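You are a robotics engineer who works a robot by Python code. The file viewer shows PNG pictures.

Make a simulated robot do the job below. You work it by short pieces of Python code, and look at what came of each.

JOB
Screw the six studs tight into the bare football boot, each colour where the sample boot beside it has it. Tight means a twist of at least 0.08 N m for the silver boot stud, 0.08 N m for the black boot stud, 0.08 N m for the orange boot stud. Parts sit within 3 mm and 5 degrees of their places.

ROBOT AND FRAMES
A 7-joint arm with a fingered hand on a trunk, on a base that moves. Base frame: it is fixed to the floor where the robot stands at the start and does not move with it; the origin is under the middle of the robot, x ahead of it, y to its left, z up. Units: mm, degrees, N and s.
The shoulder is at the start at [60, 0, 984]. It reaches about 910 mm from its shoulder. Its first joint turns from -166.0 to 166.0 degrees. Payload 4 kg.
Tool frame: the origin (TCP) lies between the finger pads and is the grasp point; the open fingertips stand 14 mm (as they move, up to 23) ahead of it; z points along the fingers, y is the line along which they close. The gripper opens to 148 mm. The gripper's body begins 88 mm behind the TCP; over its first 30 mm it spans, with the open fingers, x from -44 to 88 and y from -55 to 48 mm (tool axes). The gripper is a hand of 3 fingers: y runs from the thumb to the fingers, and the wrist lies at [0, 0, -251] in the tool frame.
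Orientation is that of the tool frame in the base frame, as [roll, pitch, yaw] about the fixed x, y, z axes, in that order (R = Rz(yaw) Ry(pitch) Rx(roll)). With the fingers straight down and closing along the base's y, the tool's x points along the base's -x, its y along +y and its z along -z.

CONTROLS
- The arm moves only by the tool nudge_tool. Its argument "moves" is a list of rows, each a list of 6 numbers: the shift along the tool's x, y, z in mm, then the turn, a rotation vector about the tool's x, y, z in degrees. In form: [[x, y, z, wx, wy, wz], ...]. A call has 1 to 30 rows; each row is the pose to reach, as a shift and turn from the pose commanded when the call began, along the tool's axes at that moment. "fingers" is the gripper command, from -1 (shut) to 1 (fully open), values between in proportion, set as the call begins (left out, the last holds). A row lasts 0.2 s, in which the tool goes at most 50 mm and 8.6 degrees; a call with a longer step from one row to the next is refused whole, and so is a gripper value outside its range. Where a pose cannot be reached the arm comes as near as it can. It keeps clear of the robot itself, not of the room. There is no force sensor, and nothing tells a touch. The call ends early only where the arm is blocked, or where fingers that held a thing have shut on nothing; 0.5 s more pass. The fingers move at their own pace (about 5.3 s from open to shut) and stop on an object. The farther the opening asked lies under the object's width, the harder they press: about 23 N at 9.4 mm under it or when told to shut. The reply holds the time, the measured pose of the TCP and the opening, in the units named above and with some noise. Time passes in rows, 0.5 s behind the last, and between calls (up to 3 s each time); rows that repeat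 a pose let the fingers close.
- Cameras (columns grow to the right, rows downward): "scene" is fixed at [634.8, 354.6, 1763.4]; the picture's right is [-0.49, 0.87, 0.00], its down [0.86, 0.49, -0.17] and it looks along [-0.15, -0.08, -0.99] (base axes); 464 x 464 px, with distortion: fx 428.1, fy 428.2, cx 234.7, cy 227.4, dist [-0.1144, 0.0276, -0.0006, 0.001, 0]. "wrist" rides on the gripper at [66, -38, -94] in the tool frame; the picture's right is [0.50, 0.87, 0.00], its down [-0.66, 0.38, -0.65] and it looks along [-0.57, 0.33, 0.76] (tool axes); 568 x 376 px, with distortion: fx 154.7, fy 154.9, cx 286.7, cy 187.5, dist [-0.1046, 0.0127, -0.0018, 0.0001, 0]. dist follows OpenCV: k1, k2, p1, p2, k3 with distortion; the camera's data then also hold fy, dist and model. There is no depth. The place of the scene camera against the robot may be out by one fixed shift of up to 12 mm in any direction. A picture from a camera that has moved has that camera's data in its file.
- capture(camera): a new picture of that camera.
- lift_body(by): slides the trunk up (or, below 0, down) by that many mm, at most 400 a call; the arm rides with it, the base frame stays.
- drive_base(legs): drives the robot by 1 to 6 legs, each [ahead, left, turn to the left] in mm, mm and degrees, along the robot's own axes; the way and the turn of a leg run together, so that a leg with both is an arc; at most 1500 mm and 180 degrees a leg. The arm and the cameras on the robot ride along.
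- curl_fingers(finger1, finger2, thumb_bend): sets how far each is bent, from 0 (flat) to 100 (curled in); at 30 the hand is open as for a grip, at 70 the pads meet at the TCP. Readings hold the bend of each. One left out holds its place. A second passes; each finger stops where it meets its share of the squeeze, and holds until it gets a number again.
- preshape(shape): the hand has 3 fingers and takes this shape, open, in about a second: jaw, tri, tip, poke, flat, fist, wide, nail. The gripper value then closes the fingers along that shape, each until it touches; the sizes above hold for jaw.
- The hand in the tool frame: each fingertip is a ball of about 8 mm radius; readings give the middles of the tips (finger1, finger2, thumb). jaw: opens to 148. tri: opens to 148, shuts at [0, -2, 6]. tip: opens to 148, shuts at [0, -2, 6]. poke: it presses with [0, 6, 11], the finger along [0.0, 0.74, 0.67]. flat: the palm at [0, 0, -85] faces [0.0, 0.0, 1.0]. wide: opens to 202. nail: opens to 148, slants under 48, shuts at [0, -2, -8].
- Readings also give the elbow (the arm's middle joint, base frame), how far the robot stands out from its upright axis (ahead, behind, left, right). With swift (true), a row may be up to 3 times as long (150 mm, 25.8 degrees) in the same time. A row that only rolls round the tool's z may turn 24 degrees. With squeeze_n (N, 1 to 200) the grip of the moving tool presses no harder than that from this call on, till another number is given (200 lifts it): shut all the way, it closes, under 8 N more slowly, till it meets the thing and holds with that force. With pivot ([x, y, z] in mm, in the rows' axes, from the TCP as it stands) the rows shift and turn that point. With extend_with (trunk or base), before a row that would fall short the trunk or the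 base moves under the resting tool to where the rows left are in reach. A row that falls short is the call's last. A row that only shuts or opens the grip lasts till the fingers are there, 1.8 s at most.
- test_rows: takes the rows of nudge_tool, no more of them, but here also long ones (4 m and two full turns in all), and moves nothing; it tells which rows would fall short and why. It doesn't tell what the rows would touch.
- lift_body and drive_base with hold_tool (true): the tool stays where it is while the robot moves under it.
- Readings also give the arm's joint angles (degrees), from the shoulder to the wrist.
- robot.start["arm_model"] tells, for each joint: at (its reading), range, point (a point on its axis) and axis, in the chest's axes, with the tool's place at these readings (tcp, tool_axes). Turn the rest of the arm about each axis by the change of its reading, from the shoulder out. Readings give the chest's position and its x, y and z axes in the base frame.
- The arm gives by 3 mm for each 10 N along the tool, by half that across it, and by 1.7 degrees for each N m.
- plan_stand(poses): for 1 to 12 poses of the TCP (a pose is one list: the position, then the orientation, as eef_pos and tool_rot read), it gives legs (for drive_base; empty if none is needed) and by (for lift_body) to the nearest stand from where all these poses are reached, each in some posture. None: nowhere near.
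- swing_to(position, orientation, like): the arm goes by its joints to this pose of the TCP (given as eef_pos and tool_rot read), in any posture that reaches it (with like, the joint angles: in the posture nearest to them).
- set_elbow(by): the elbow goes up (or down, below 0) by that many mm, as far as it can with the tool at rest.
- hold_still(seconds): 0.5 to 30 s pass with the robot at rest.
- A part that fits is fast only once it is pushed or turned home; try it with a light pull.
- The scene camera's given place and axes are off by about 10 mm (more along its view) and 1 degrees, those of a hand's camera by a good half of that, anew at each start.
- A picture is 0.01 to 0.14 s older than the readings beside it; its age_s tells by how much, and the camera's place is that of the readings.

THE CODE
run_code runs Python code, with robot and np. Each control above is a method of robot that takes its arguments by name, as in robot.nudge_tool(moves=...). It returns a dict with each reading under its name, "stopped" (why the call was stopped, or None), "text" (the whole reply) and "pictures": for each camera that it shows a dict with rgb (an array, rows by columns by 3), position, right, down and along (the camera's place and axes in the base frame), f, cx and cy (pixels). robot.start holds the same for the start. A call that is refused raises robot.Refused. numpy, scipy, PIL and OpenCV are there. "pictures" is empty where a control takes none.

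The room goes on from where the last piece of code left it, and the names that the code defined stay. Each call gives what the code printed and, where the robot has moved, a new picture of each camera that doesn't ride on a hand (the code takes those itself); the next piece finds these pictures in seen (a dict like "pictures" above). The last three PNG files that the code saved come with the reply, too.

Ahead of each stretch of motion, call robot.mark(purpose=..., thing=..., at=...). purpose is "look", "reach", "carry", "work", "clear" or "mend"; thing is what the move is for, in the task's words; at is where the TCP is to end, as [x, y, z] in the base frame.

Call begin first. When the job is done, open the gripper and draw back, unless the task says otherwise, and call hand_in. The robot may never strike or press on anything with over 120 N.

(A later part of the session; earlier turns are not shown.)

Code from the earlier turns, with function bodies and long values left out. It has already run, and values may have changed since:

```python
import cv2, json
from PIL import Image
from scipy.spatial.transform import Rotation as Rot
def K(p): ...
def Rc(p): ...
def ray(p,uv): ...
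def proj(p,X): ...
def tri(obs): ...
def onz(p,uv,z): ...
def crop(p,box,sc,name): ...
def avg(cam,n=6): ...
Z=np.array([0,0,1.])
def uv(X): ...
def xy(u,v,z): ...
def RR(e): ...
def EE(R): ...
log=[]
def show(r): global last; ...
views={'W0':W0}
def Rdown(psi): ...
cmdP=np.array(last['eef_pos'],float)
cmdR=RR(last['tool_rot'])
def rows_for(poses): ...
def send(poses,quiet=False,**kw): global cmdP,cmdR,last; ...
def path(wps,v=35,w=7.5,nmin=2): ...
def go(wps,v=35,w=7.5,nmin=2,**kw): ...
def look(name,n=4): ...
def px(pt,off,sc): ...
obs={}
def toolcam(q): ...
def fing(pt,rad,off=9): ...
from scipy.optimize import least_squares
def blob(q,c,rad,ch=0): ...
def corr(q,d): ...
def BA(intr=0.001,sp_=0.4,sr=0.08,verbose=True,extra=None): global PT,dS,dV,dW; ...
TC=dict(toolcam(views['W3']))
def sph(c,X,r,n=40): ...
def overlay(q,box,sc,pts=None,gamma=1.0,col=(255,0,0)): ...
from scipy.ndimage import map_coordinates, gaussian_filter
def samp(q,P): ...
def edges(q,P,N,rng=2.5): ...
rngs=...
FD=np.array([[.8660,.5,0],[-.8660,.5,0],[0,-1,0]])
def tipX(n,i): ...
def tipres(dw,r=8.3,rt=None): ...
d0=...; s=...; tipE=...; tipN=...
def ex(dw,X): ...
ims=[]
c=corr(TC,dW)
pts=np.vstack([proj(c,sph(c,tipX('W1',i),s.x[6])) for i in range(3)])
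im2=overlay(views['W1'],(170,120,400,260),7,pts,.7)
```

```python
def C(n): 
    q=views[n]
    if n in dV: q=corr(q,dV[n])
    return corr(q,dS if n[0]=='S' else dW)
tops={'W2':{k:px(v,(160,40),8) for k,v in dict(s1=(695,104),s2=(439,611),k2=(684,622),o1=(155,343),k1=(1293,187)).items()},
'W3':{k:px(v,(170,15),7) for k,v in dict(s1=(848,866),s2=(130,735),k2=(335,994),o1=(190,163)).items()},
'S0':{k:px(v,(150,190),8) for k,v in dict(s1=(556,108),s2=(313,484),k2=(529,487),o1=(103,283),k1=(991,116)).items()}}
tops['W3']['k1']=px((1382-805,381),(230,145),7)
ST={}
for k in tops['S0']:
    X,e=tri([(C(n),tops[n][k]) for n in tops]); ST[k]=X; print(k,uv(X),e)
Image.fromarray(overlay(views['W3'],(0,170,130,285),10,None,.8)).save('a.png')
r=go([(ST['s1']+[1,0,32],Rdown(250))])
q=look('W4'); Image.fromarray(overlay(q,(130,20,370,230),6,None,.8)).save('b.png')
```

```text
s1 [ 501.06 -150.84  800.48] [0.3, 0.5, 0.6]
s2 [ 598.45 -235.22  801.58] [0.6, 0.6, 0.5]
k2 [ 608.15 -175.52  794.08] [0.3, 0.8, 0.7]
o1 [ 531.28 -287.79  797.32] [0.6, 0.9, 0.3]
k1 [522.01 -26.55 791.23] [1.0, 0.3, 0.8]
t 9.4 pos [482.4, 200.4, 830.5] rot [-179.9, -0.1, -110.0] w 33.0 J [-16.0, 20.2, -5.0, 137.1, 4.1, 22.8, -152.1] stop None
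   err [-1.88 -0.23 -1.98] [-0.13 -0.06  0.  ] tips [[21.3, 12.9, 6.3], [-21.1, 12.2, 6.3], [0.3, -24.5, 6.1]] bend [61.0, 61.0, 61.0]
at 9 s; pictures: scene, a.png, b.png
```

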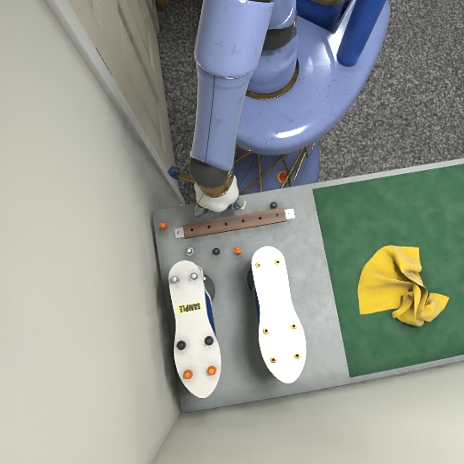

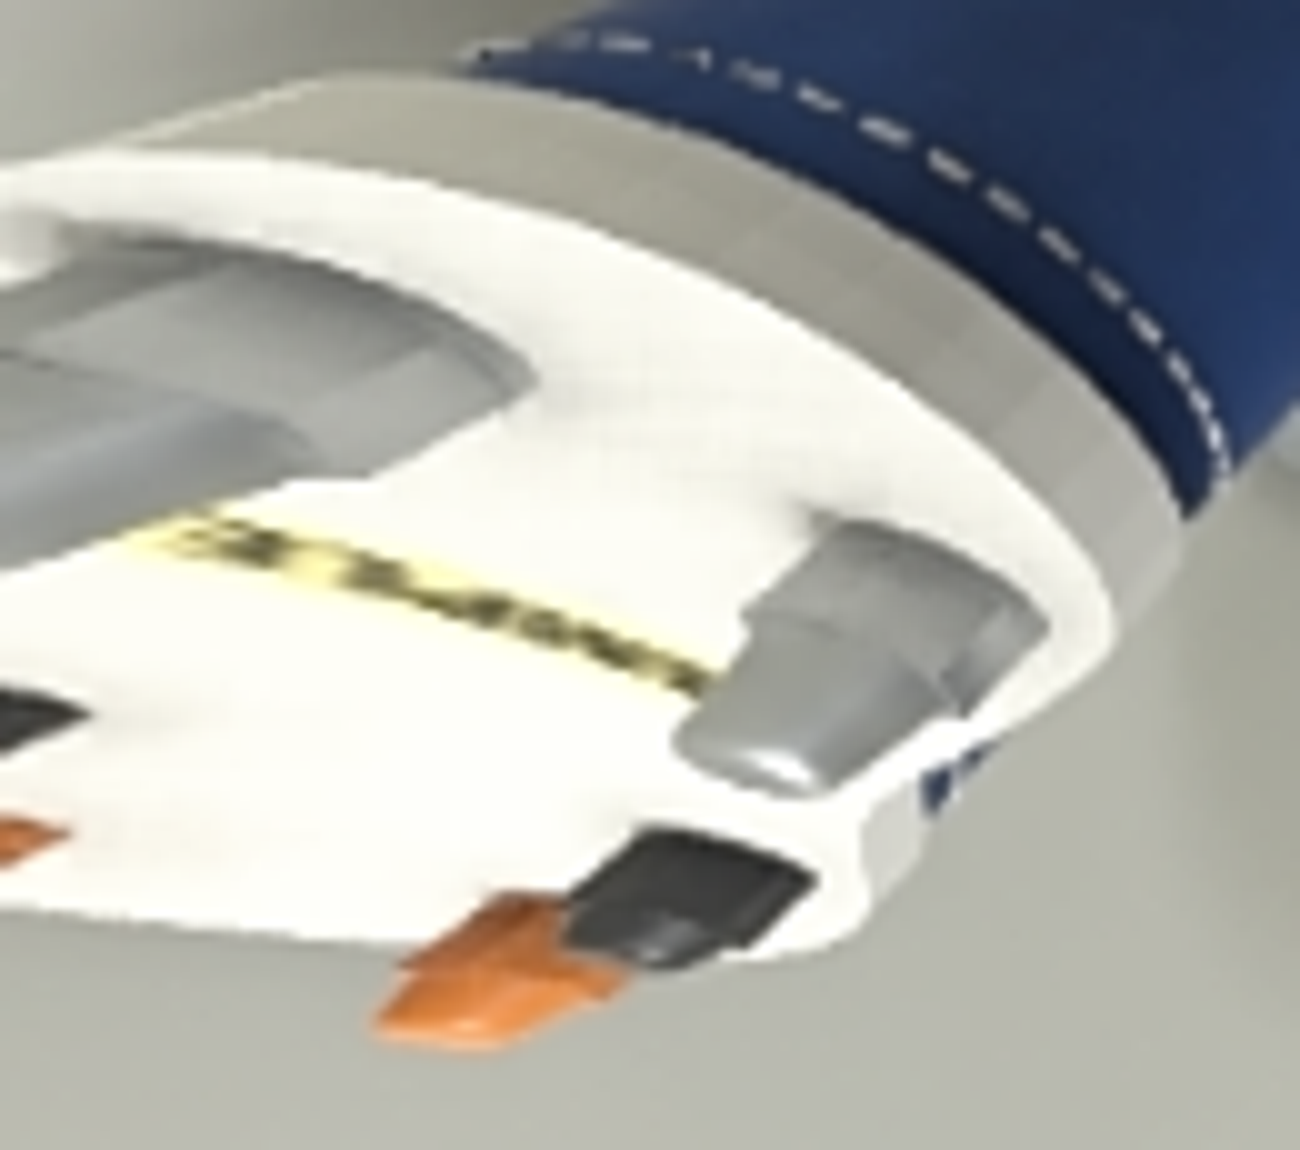

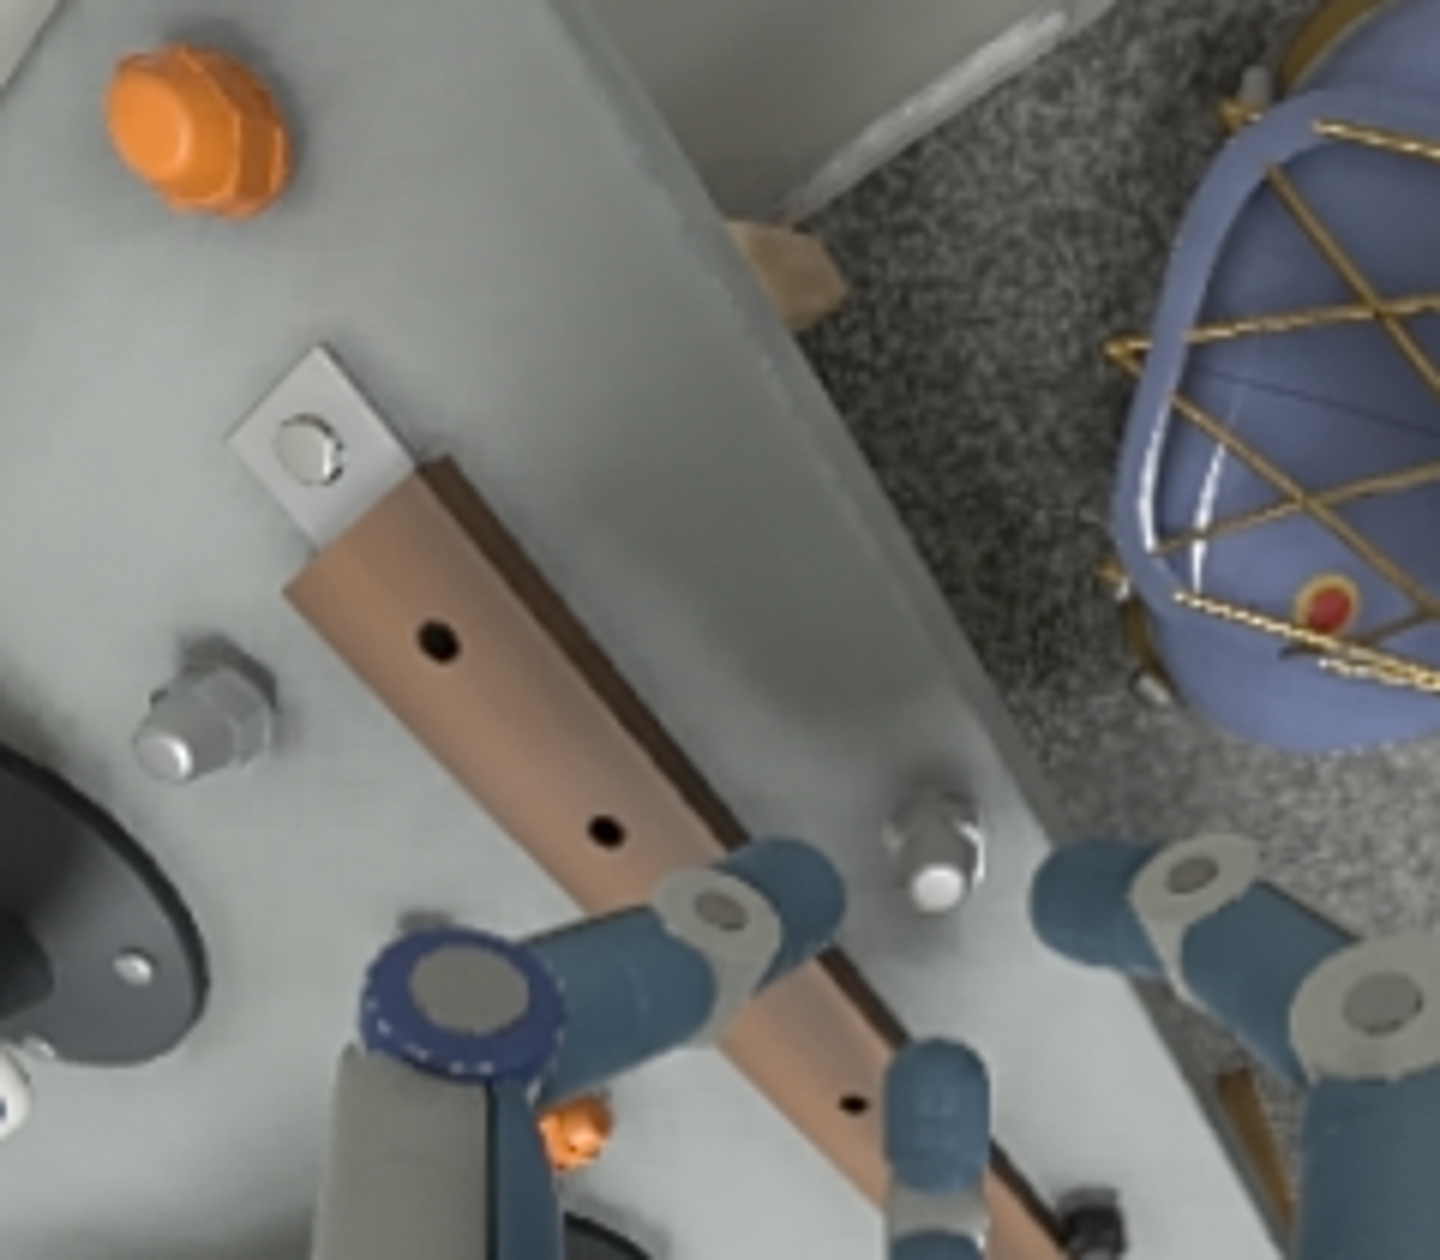

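```python
def addobs(n,keys,rad=None):
    obs.setdefault(n,{}); c=C(n)
    for k in keys:
        p0=proj(c,PT[k])[0]; rr=(2.8 if k[0]=='r' else 6)
        th=np.arange(12)*np.pi/6; rp=np.linalg.norm(proj(c,PT[k]+rr*np.c_[np.cos(th),np.sin(th),0*th])-p0,axis=1).max()
        b=blob(views[n],p0,rp+1.2,0 if k[0]=='r' else 2); obs[n][k]=b; print(n,k,b-p0)
addobs('W4',['r1','r2','r5'])
BA(extra=ex,verbose=False)
def toolpose(n):
    q=views[n]
    if n in dV: q=corr(q,dV[n])
    R=Rc(q)@Rc(TC).T; return q['position']-R@TC['position'],R
for n in('W2','W3','W4'): print(toolpose(n)[0],EE(toolpose(n)[1]),views[n]['read']['eef_pos'],dV[n])
tops['W4']={k:px(v,(130,20),6) for k,v in dict(s1=(936,886),s2=(162,756),o1=(146,132)).items()}
for k in tops['S0']:
    X,e=tri([(C(n),tops[n][k]) for n in tops if k in tops[n]]); ST[k]=X; print(k,uv(X),e)
print('plate',[uv(tri([(C('W3'),px(a,(170,15),7)),(C('W4'),px(b,(130,20),6))])[0]) for a,b in[((302,364),(320,345)),((207,443),(227,440))]])
c=C('W4'); a=onz(c,px((417,468),(130,20),6),PT['r1'][2]); print('rack corner',uv(a),[ (z,((proj(c,[a[0],a[1],z])[0]-[130,20]+.5)*6)) for z in(776,778,780,782)])
DIM={'s':dict(H=17,hh=7.5,R=9,rb=7,rt=5),'o':dict(H=14,hh=7.5,R=9,rb=7,rt=5),'k':dict(H=11,hh=7.5,R=9,rb=7,rt=5)}; SH=6
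def wire(B,kind,phi=0,ax=Z,shank=True):
    d=DIM[kind]; ax=ax/np.linalg.norm(ax); e1=np.array([1,0,0.]);e1=e1-ax*(ax@e1);e1/=np.linalg.norm(e1);e2=np.cross(ax,e1)
    def ring(r,z,n,p=0): th=np.radians(p)+np.arange(n)*2*np.pi/n; return B+ax*z+r*(np.outer(np.cos(th),e1)+np.outer(np.sin(th),e2))
    h1=ring(d['R'],d['hh'],6,phi+30);h0=ring(d['R'],0,6,phi+30)
    out=[ring(d['R'],0,36),ring(d['rt'],d['H'],20),ring(d['rb'],d['hh'],20)]
    for t in np.arange(0,1,.2): out+= [h1*(1-t)+np.roll(h1,1,0)*t,h1*(1-t)+h0*t]
    if shank: out.append(ring(2.5,-SH,12))
    return np.vstack(out)
def tile(n,W,size=400,gamma=.8,pad=4,both=True):
    P=proj(C(n),W); c=(P.max(0)+P.min(0))/2; h=int(np.ceil(np.ptp(P,axis=0).max()/2+pad)); c=c.round().astype(int)
    box=(c[0]-h,c[1]-h,c[0]+h,c[1]+h); sc=max(1,round(size/(2*h)))
    a=[cv2.resize(overlay(views[n],box,sc,pp,gamma,(0,255,0)),(size,size)) for pp in (None,P)]
    return np.vstack(a)
Image.fromarray(np.hstack([tile('W4',wire(ST[k]-Z*DIM[k[0]]['H'],k[0]),520) for k in('o1','s2','s1')])).save('a.png')
Image.fromarray(np.hstack([tile('W3',wire(ST[k]-Z*DIM[k[0]]['H'],k[0]),400) for k in('o1','s2','s1','k2')])).save('b.png')
```

```text
W4 r1 [0.46 1.12]
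W4 r2 [0.09 0.61]
W4 r5 [-2.17 -5.56]
cost 125.48249262580066 dW [  0.11  -1.48 -12.46   0.12   0.37  -0.29  -0.    -0.     0.  ] sd [0.36 0.32 0.37 0.1  0.13 0.1  0.   0.   0.  ] dS [ 1.61 15.68  1.22 -0.1  -1.39 -0.71]
[ 528.19  313.67 1018.24] [ 179.9    -0.07 -174.16] [528.9, 315.3, 1018.4] [ 0.27 -0.22  0.13  0.04  0.02  0.04]
[488.49 207.78 888.56] [-179.67   -0.08 -109.98] [487.1, 208.3, 888.2] [-0.97 -0.41  0.61  0.1  -0.14 -0.03]
[483.21 199.38 833.58] [-179.98    0.03 -110.03] [482.4, 200.4, 830.5] [ 0.51  0.17 -3.76 -0.1   0.1   0.  ]
s1 [ 502.13 -150.57  800.42] [0.2, 0.5, 1.1, 1.1]
s2 [ 599.75 -235.49  801.44] [0.9, 0.4, 0.8, 1.0]
k2 [ 609.54 -175.63  792.99] [0.3, 0.8, 0.7]
o1 [ 532.44 -288.25  796.81] [1.2, 0.4, 0.7, 1.3]
k1 [523.33 -26.37 790.18] [0.9, 0.2, 0.8]
plate [array([ 542.37, -265.19,  777.43]), array([ 562.58, -264.16,  782.3 ])]
rack corner [ 535.59 -243.6   789.74] [(776, array([456.31, 451.07])), (778, array([451.01, 453.43])), (780, array([445.6 , 455.85])), (782, array([440.07, 458.32]))]
at 9 s; pictures: a.png, b.png
```

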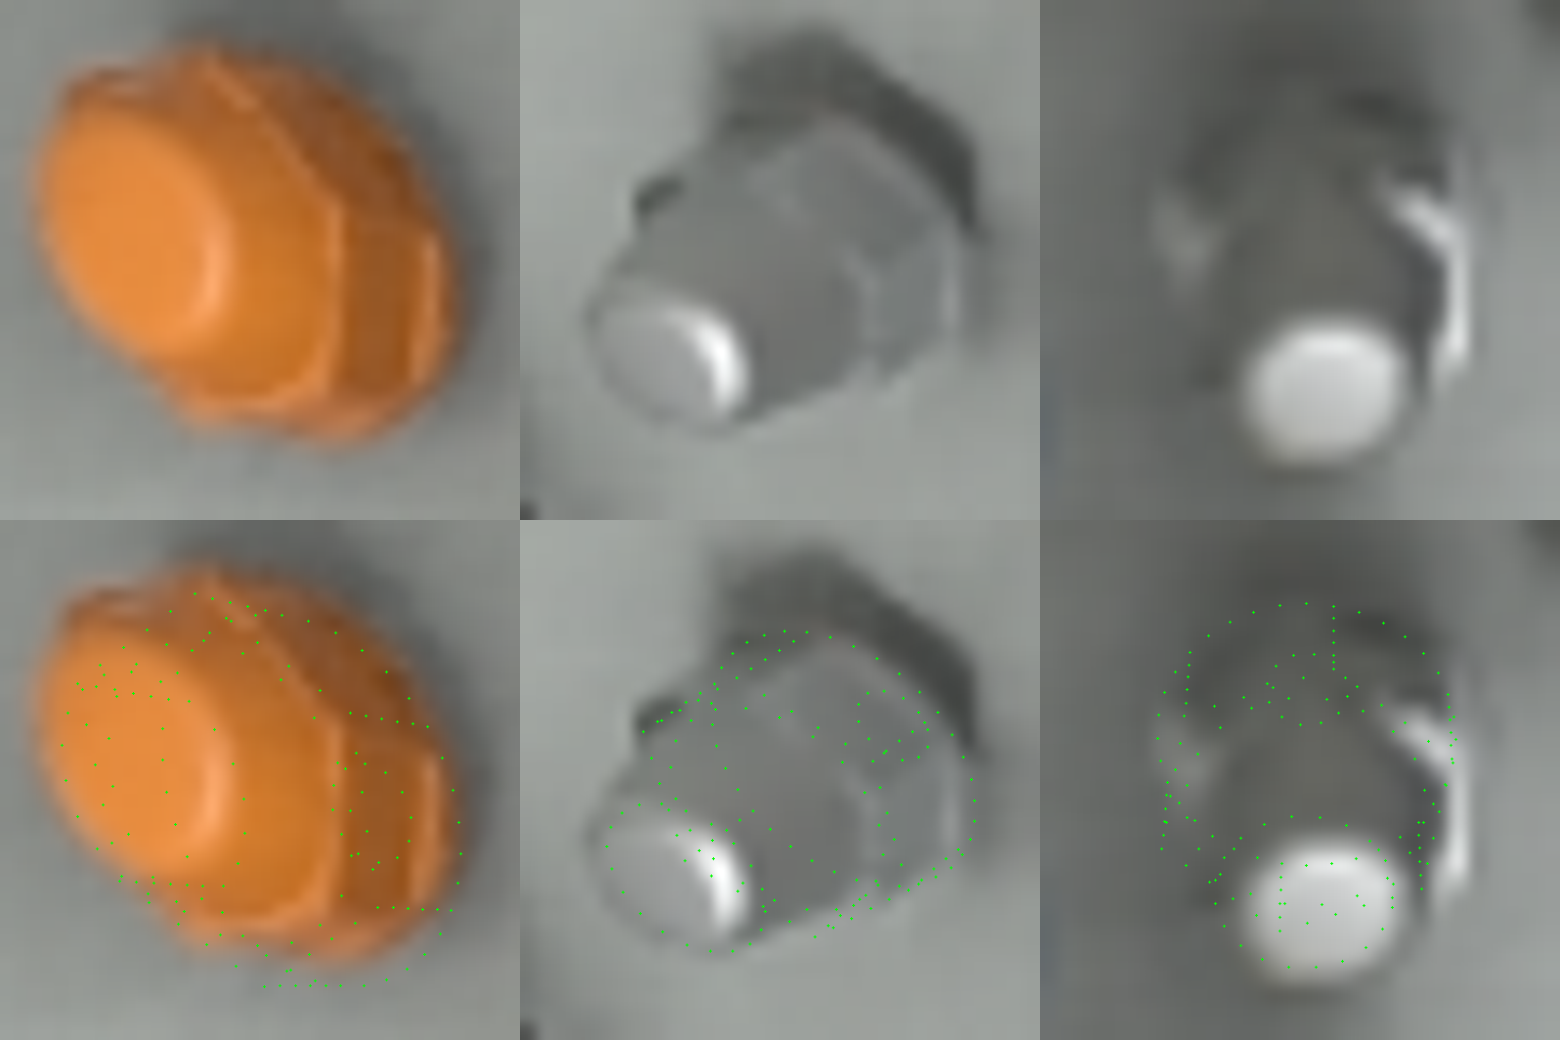

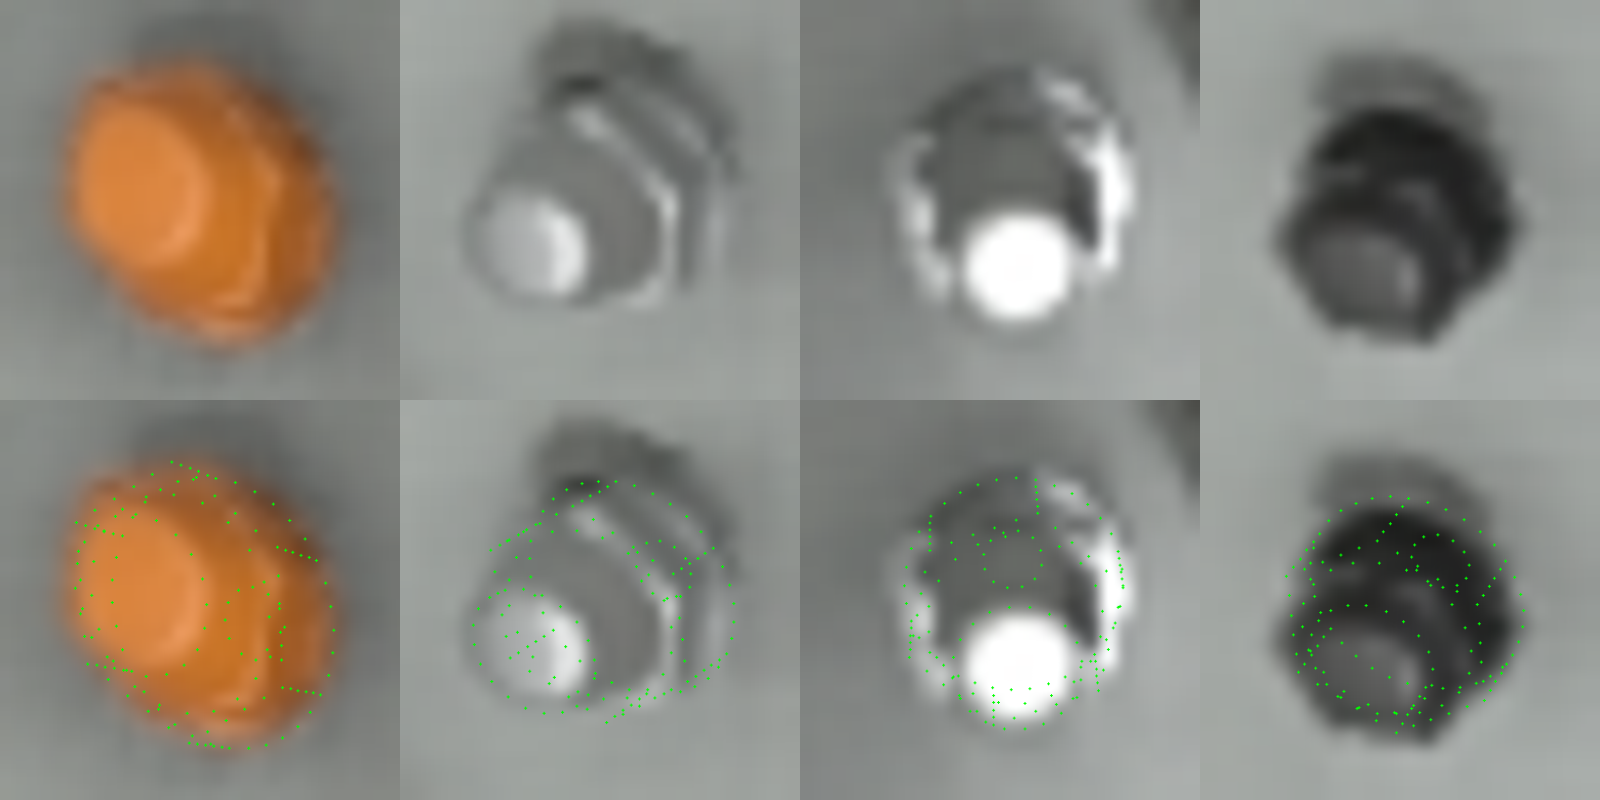

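```python
obs['W4'].pop('r5'); obs['W4']['r4']=blob(views['W4'],px((852,1103),(130,20),6),3.3)
BA(extra=ex,verbose=True)
for n in('W2','W3','W4'): print(toolpose(n)[0],EE(toolpose(n)[1]),views[n]['read']['eef_pos'],dV[n])
for k in tops['S0']:
    X,e=tri([(C(n),tops[n][k]) for n in tops if k in tops[n]]); ST[k]=X; print(k,uv(X),e)
def overlay(q,box,sc,pts=None,gamma=1.0,col=(255,0,0)):
    I=(255*(q['flt']/255)**gamma).astype(np.uint8)
    im=np.array(Image.fromarray(I).crop(box).resize(((box[2]-box[0])*sc,(box[3]-box[1])*sc),Image.BICUBIC))
    if pts is not None:
        for a in (np.array(pts)-box[:2]+.5)*sc-.5: cv2.circle(im,(int(round(a[0])),int(round(a[1]))),2,col,-1)
    return im
Image.fromarray(np.hstack([tile('W4',wire(ST[k]-Z*DIM[k[0]]['H'],k[0],9.3,shank=False),520) for k in('o1','s2','s1')])).save('a.png')
Image.fromarray(np.hstack([tile('W3',wire(ST[k]-Z*DIM[k[0]]['H'],k[0],9.3,shank=False),400) for k in('o1','s2','s1','k2')])).save('b.png')
```

```text
cost 51.204301774532276 dW [  0.02  -1.17 -12.53   0.24   0.4   -0.27  -0.    -0.     0.  ] sd [0.33 0.32 0.37 0.1  0.12 0.09 0.   0.   0.  ] dS [-0.02 17.93  1.82  0.1  -1.27 -0.79]
W0 13 rms 0.15 max 0.33 gbl [ 0.16  0.27  0.25 -0.13  0.08 -0.02]
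W1 14 rms 0.11 max 0.32 gfl [-0.13 -0.03 -0.28  0.03 -0.05  0.01]
W2 11 rms 0.13 max 0.49 gbl [ 0.4  -0.24 -0.1   0.07  0.05  0.05]
W3 7 rms 0.09 max 0.16 gfl [-0.38 -0.11  0.37  0.01 -0.06 -0.  ]
S0 14 rms 0.11 max 0.28 gbl [-0.    0.01  0.    0.   -0.01 -0.  ]
W4 3 rms 0.07 max 0.13 r4 [ 0.12 -0.18 -0.57  0.02  0.01 -0.01]
gbl [932.43  78.71 781.64] [1.56 2.02 2.62]
gfl [497.2   71.24 779.26] [0.81 0.93 1.53]
h1 [666.39 -91.16 927.69] [0.6  0.55 0.93]
h2 [665.83 -53.03 928.3 ] [0.62 0.56 0.99]
m1 [791.95 -96.78 927.9 ] [0.79 0.73 1.04]
m2 [792.41 -43.35 926.64] [0.74 0.75 0.85]
r1 [ 551.16 -222.66  790.46] [0.48 0.51 1.06]
r2 [ 550.55 -182.84  790.49] [0.4  0.54 0.94]
r3 [ 549.71 -142.98  790.46] [0.4  0.57 0.9 ]
r4 [ 549.08 -103.08  790.54] [0.39 0.58 0.77]
r5 [548.44 -63.17 791.11] [0.42 0.6  0.79]
r6 [547.94 -23.22 791.08] [0.45 0.62 0.77]
t1 [848.58 -92.3  927.1 ] [0.9  0.83 1.08]
t2 [847.9  -46.39 926.84] [0.84 0.86 0.9 ]
[ 527.91  313.7  1018.36] [ 179.89   -0.11 -174.15] [528.9, 315.3, 1018.4] [ 0.4  -0.24 -0.1   0.07  0.05  0.05]
[487.71 207.87 889.07] [-179.79   -0.04 -109.95] [487.1, 208.3, 888.2] [-0.38 -0.11  0.37  0.01 -0.06 -0.  ]
[483.49 201.08 830.78] [-179.86   -0.04 -110.08] [482.4, 200.4, 830.5] [ 0.12 -0.18 -0.57  0.02  0.01 -0.01]
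s1 [ 501.62 -150.34  800.7 ] [0.4, 0.6, 0.6, 0.4]
s2 [ 598.92 -234.78  801.42] [0.7, 0.4, 0.7, 0.4]
k2 [ 608.61 -175.01  793.63] [0.3, 0.8, 0.7]
o1 [ 531.82 -287.11  797.54] [1.0, 0.8, 0.3, 0.5]
k1 [522.41 -26.01 791.13] [1.0, 0.3, 0.8]
at 9 s; pictures: a.png, b.png
```

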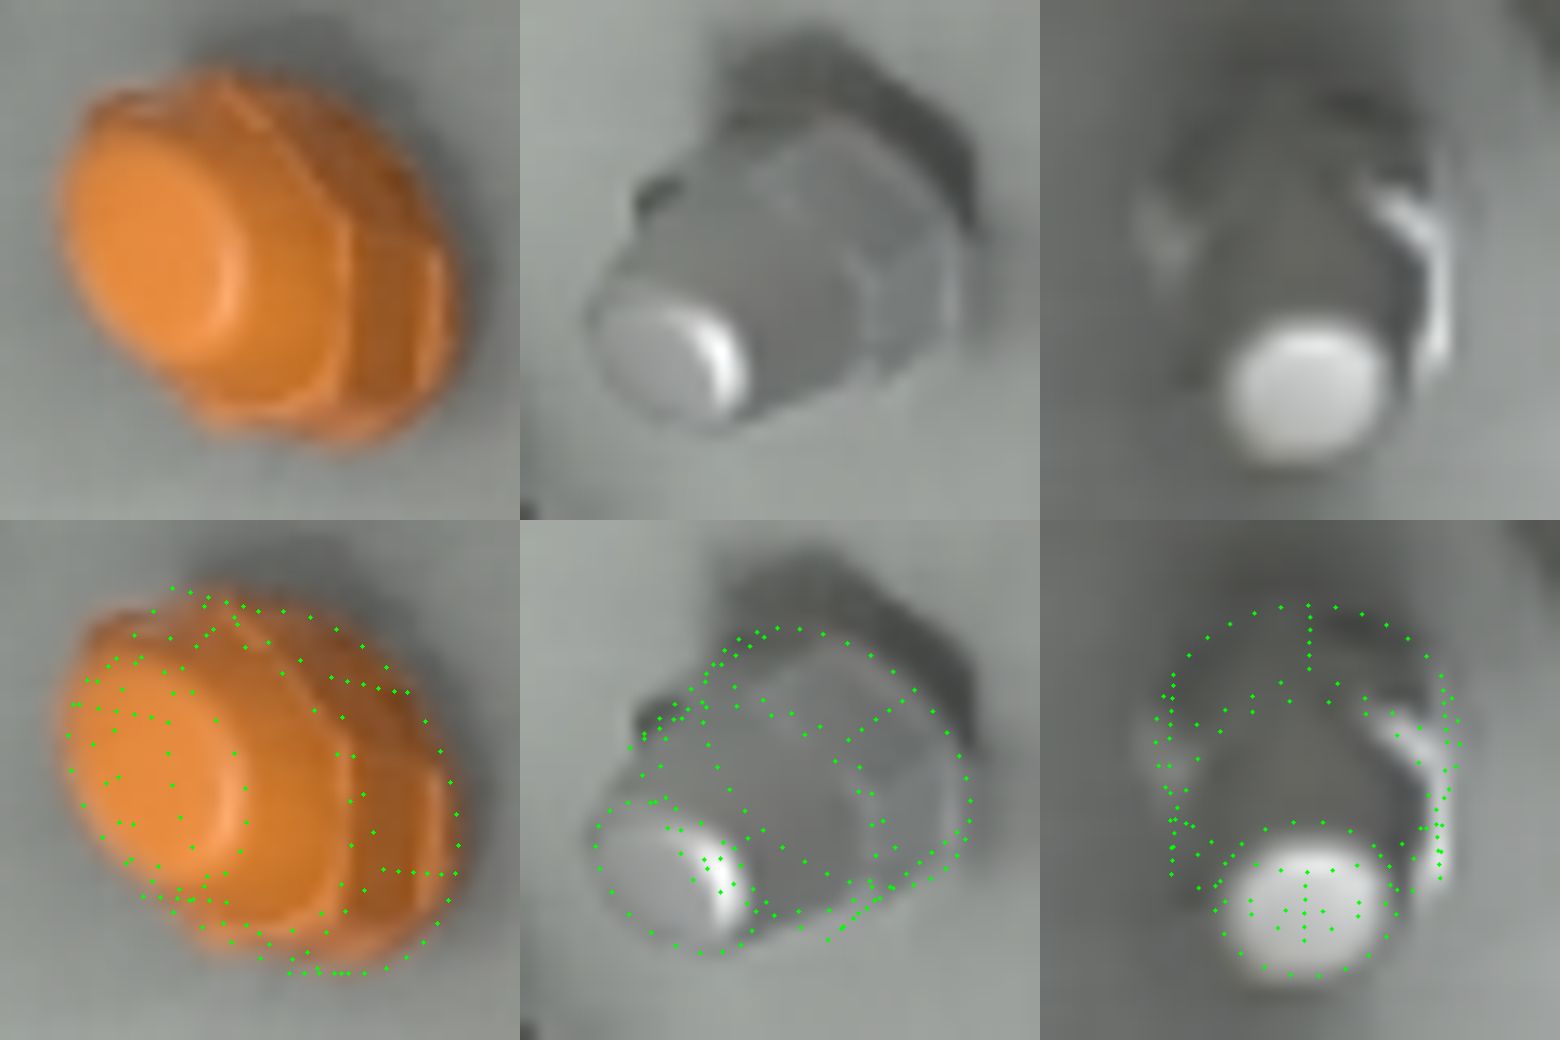

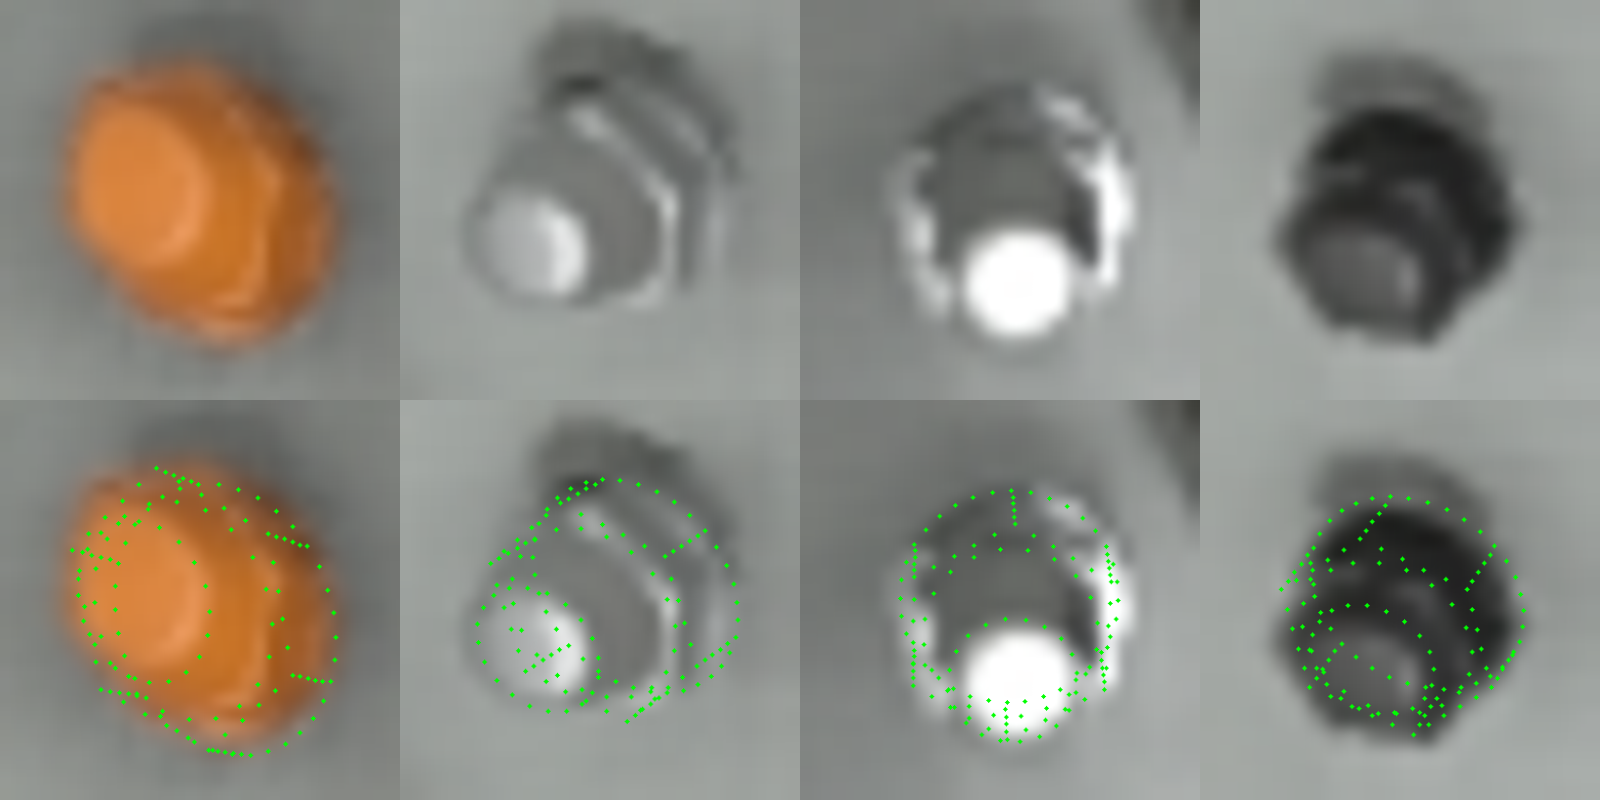

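```python
q=look('W4',12)
def rect(n,Cn,half=16,size=480,stretch=True,R=np.eye(3),c=None):
    # top-down resample on the plane through Cn; picture right = +x, up = +y of R
    s=(np.arange(size)+.5)/size*2*half-half; gx,gy=np.meshgrid(s,-s)
    P=proj(c or C(n),Cn+np.c_[gx.ravel(),gy.ravel(),0*gx.ravel()]@R.T).reshape(size,size,2).astype(np.float32)
    I=cv2.remap(views[n]['flt'],P[...,0],P[...,1],cv2.INTER_CUBIC)
    if stretch:
        I=np.log(np.clip(I,5,255)); lo,hi=np.percentile(I,[.3,93]); I=(I-lo)/(hi-lo)*255
    return np.ascontiguousarray(np.clip(I,0,255).astype(np.uint8))
def hexov(I,phi,R=9,half=16):
    I=I.copy(); s=I.shape[0]
    for a in np.radians(phi+30+60*np.arange(6)): cv2.circle(I,(int(s/2+R*np.cos(a)/half*s/2),int(s/2-R*np.sin(a)/half*s/2)),3,(0,255,0),-1)
    return I
Image.fromarray(np.vstack([np.hstack([hexov(rect(n,np.r_[ST[k][:2],792],size=320),0) for k in('s1','s2','o1','k2','k1')]) for n in('W4','W3','W2','S0')])).save('a.png')
```

```text
at 9 s; pictures: a.png
```

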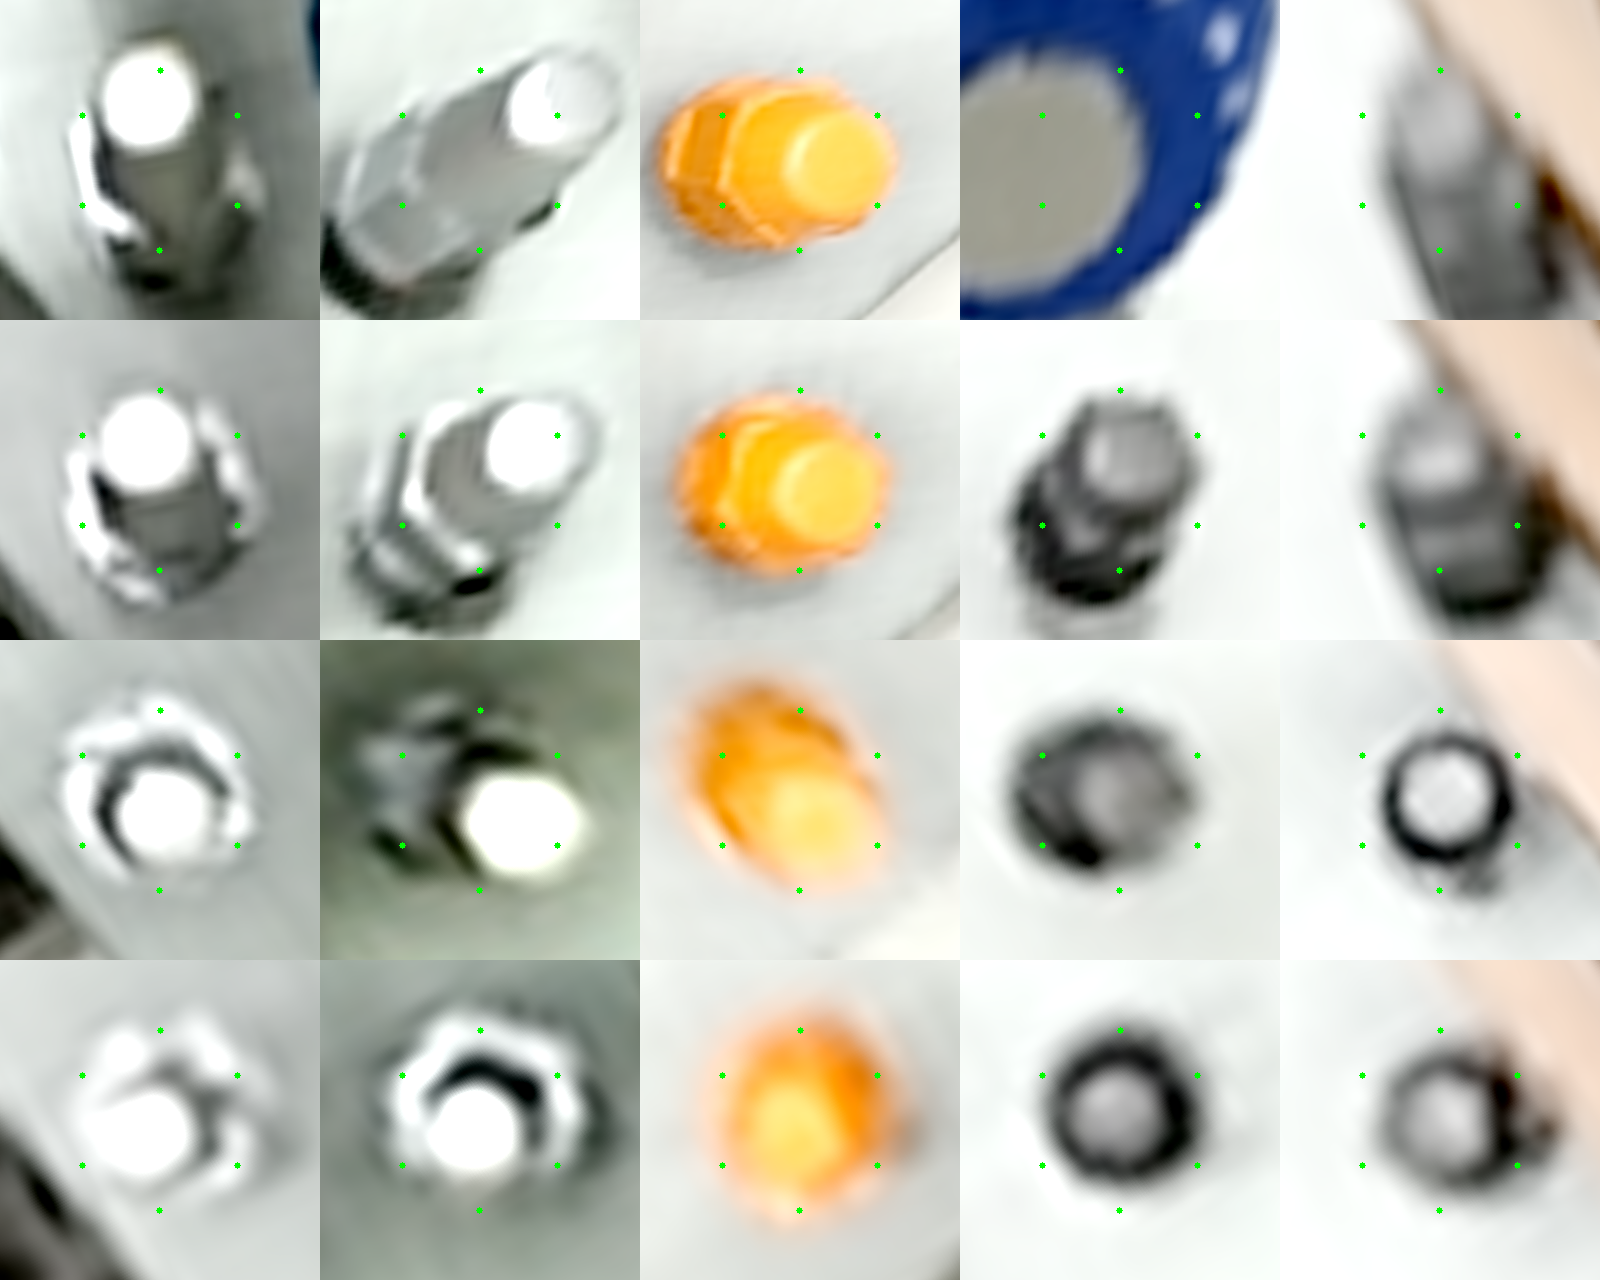

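```python
def sync(n):
    global cmdP
    P,R=toolpose(n); print('sync',P-cmdP,Rot.from_matrix(R@cmdR.T).as_rotvec(degrees=True)); cmdP=P.copy()
sync('W4')
r=go([(np.r_[ST['s1'][:2],799],Rdown(254))],v=15)
q=look('W5',8); print(toolpose('W5')[0]-cmdP)
addobs('W5',['r1','r2'])
Image.fromarray(overlay(q,(130,20,370,230),5,None,.8)).save('b.png')
Image.fromarray(np.hstack([tile('W5',wire(ST['s1']-Z*17,'s',-15),480),np.vstack([hexov(rect('W5',np.r_[ST['s1'][:2],z]),-15,R) for z,R in((792,9),(801,4.5))])])).save('a.png')
```

```text
sync [-0.79  0.45 -1.7 ] [-0.09 -0.12 -0.08]
t 10.5 pos [483.6, 201.7, 799.9] rot [179.9, -0.2, -106.0] w 33.0 J [-11.6, 26.4, -0.1, 136.9, -0.3, 16.8, -151.9] stop None
   err [0.21 0.32 0.9 ] [-0.16  0.15 -0.  ] tips [[21.3, 12.9, 6.3], [-21.1, 12.2, 6.3], [0.3, -24.5, 6.1]] bend [61.0, 61.0, 61.0]
[ 0.19 -0.36 -0.01]
W5 r1 [ 1.13 -0.24]
W5 r2 [1.06 0.44]
at 10 s; pictures: scene, b.png, a.png
```

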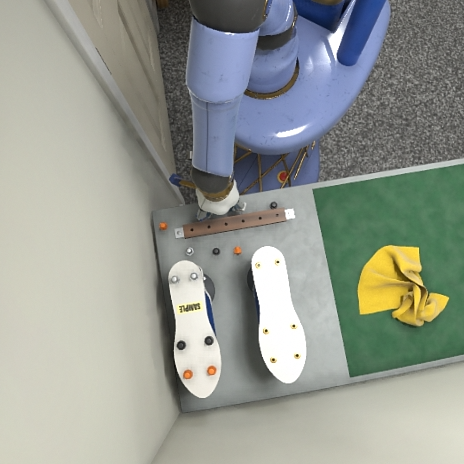

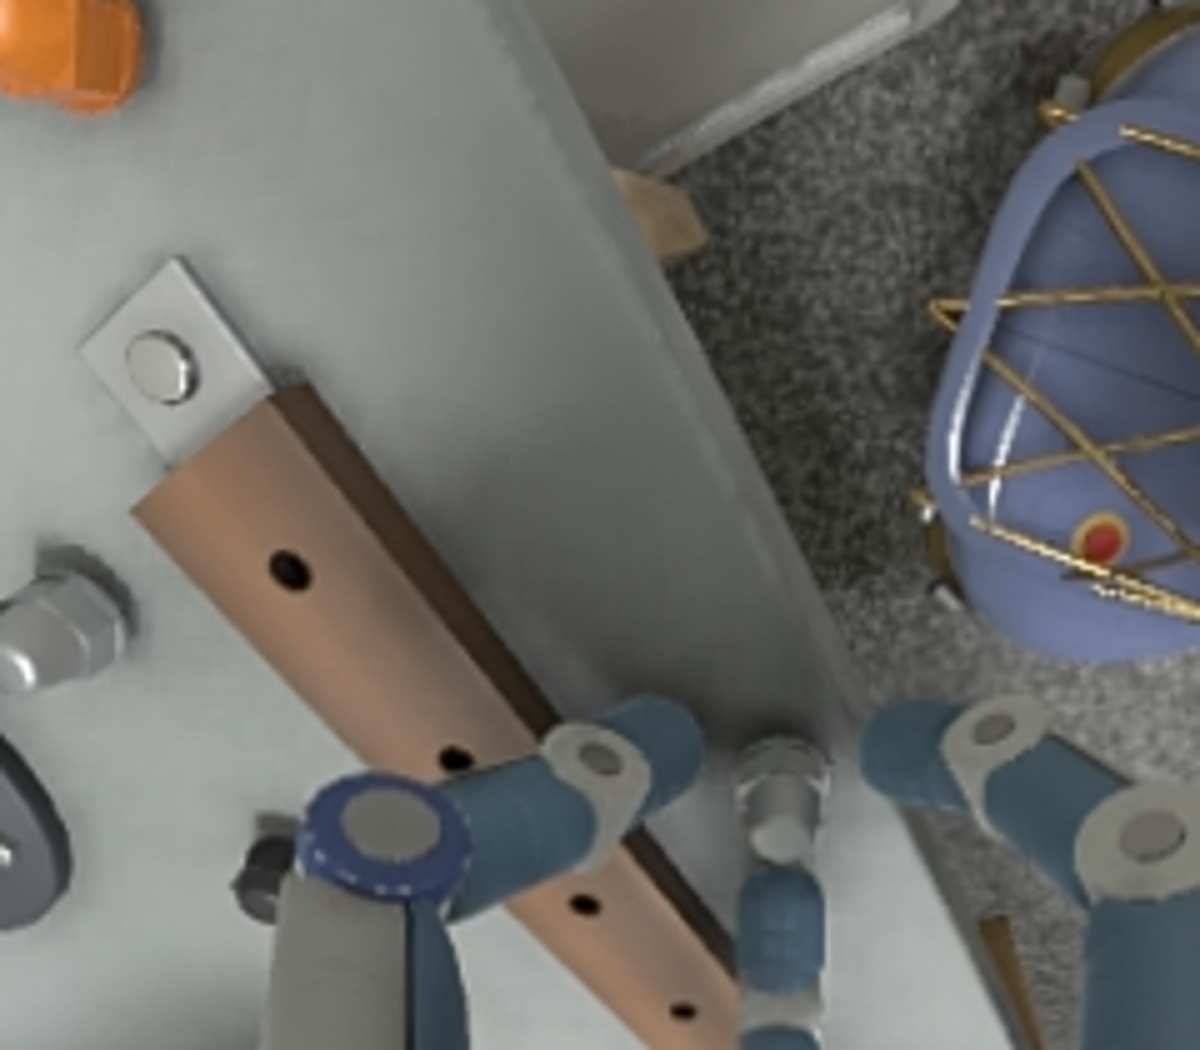

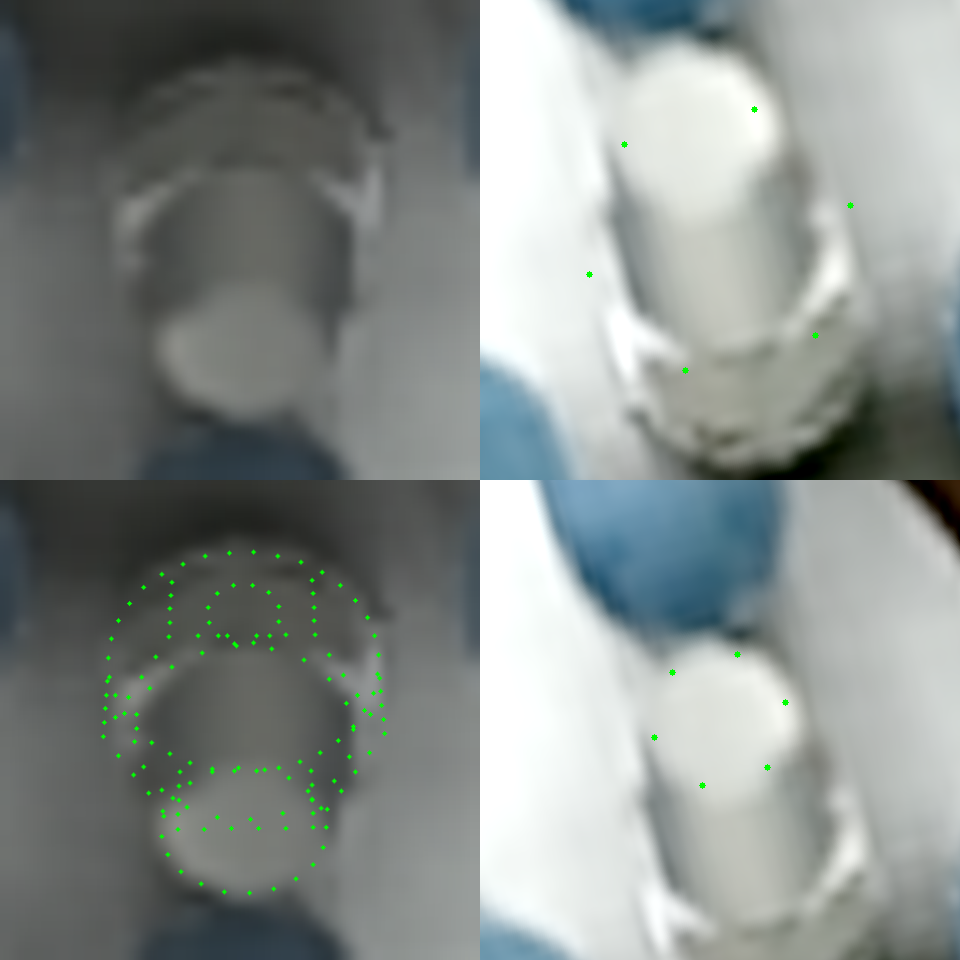

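```python
obs['W5'].pop('r2'); addobs('W5',['r3','r4'])
r=send([(cmdP,Rdown(239)),(cmdP,Rdown(224))])
q=look('W6',8); print(toolpose('W6')[0]-cmdP)
Image.fromarray(overlay(q,(130,20,370,230),5,None,.8)).save('b.png')
Image.fromarray(np.hstack([tile('W6',wire(ST['s1']-Z*17,'s',13),480),np.vstack([hexov(rect('W6',np.r_[ST['s1'][:2],z]),13,R) for z,R in((792,9),(801,4.5))])])).save('a.png')
```

```text
W5 r3 [ 0.21 -0.5 ]
W5 r4 [-0.01 -0.71]
t 11.3 pos [483.8, 201.7, 800.3] rot [-179.9, -0.1, -136.2] w 33.0 J [-17.0, 26.4, -6.1, 136.9, 9.1, 17.1, -130.7] stop None
   err [0.41 0.32 1.3 ] [-0.14  0.   -0.2 ] tips [[21.3, 12.9, 6.3], [-21.1, 12.2, 6.3], [0.3, -24.5, 6.1]] bend [61.0, 61.0, 61.0]
[ 1.38 -0.37  1.7 ]
at 11 s; pictures: scene, b.png, a.png
```

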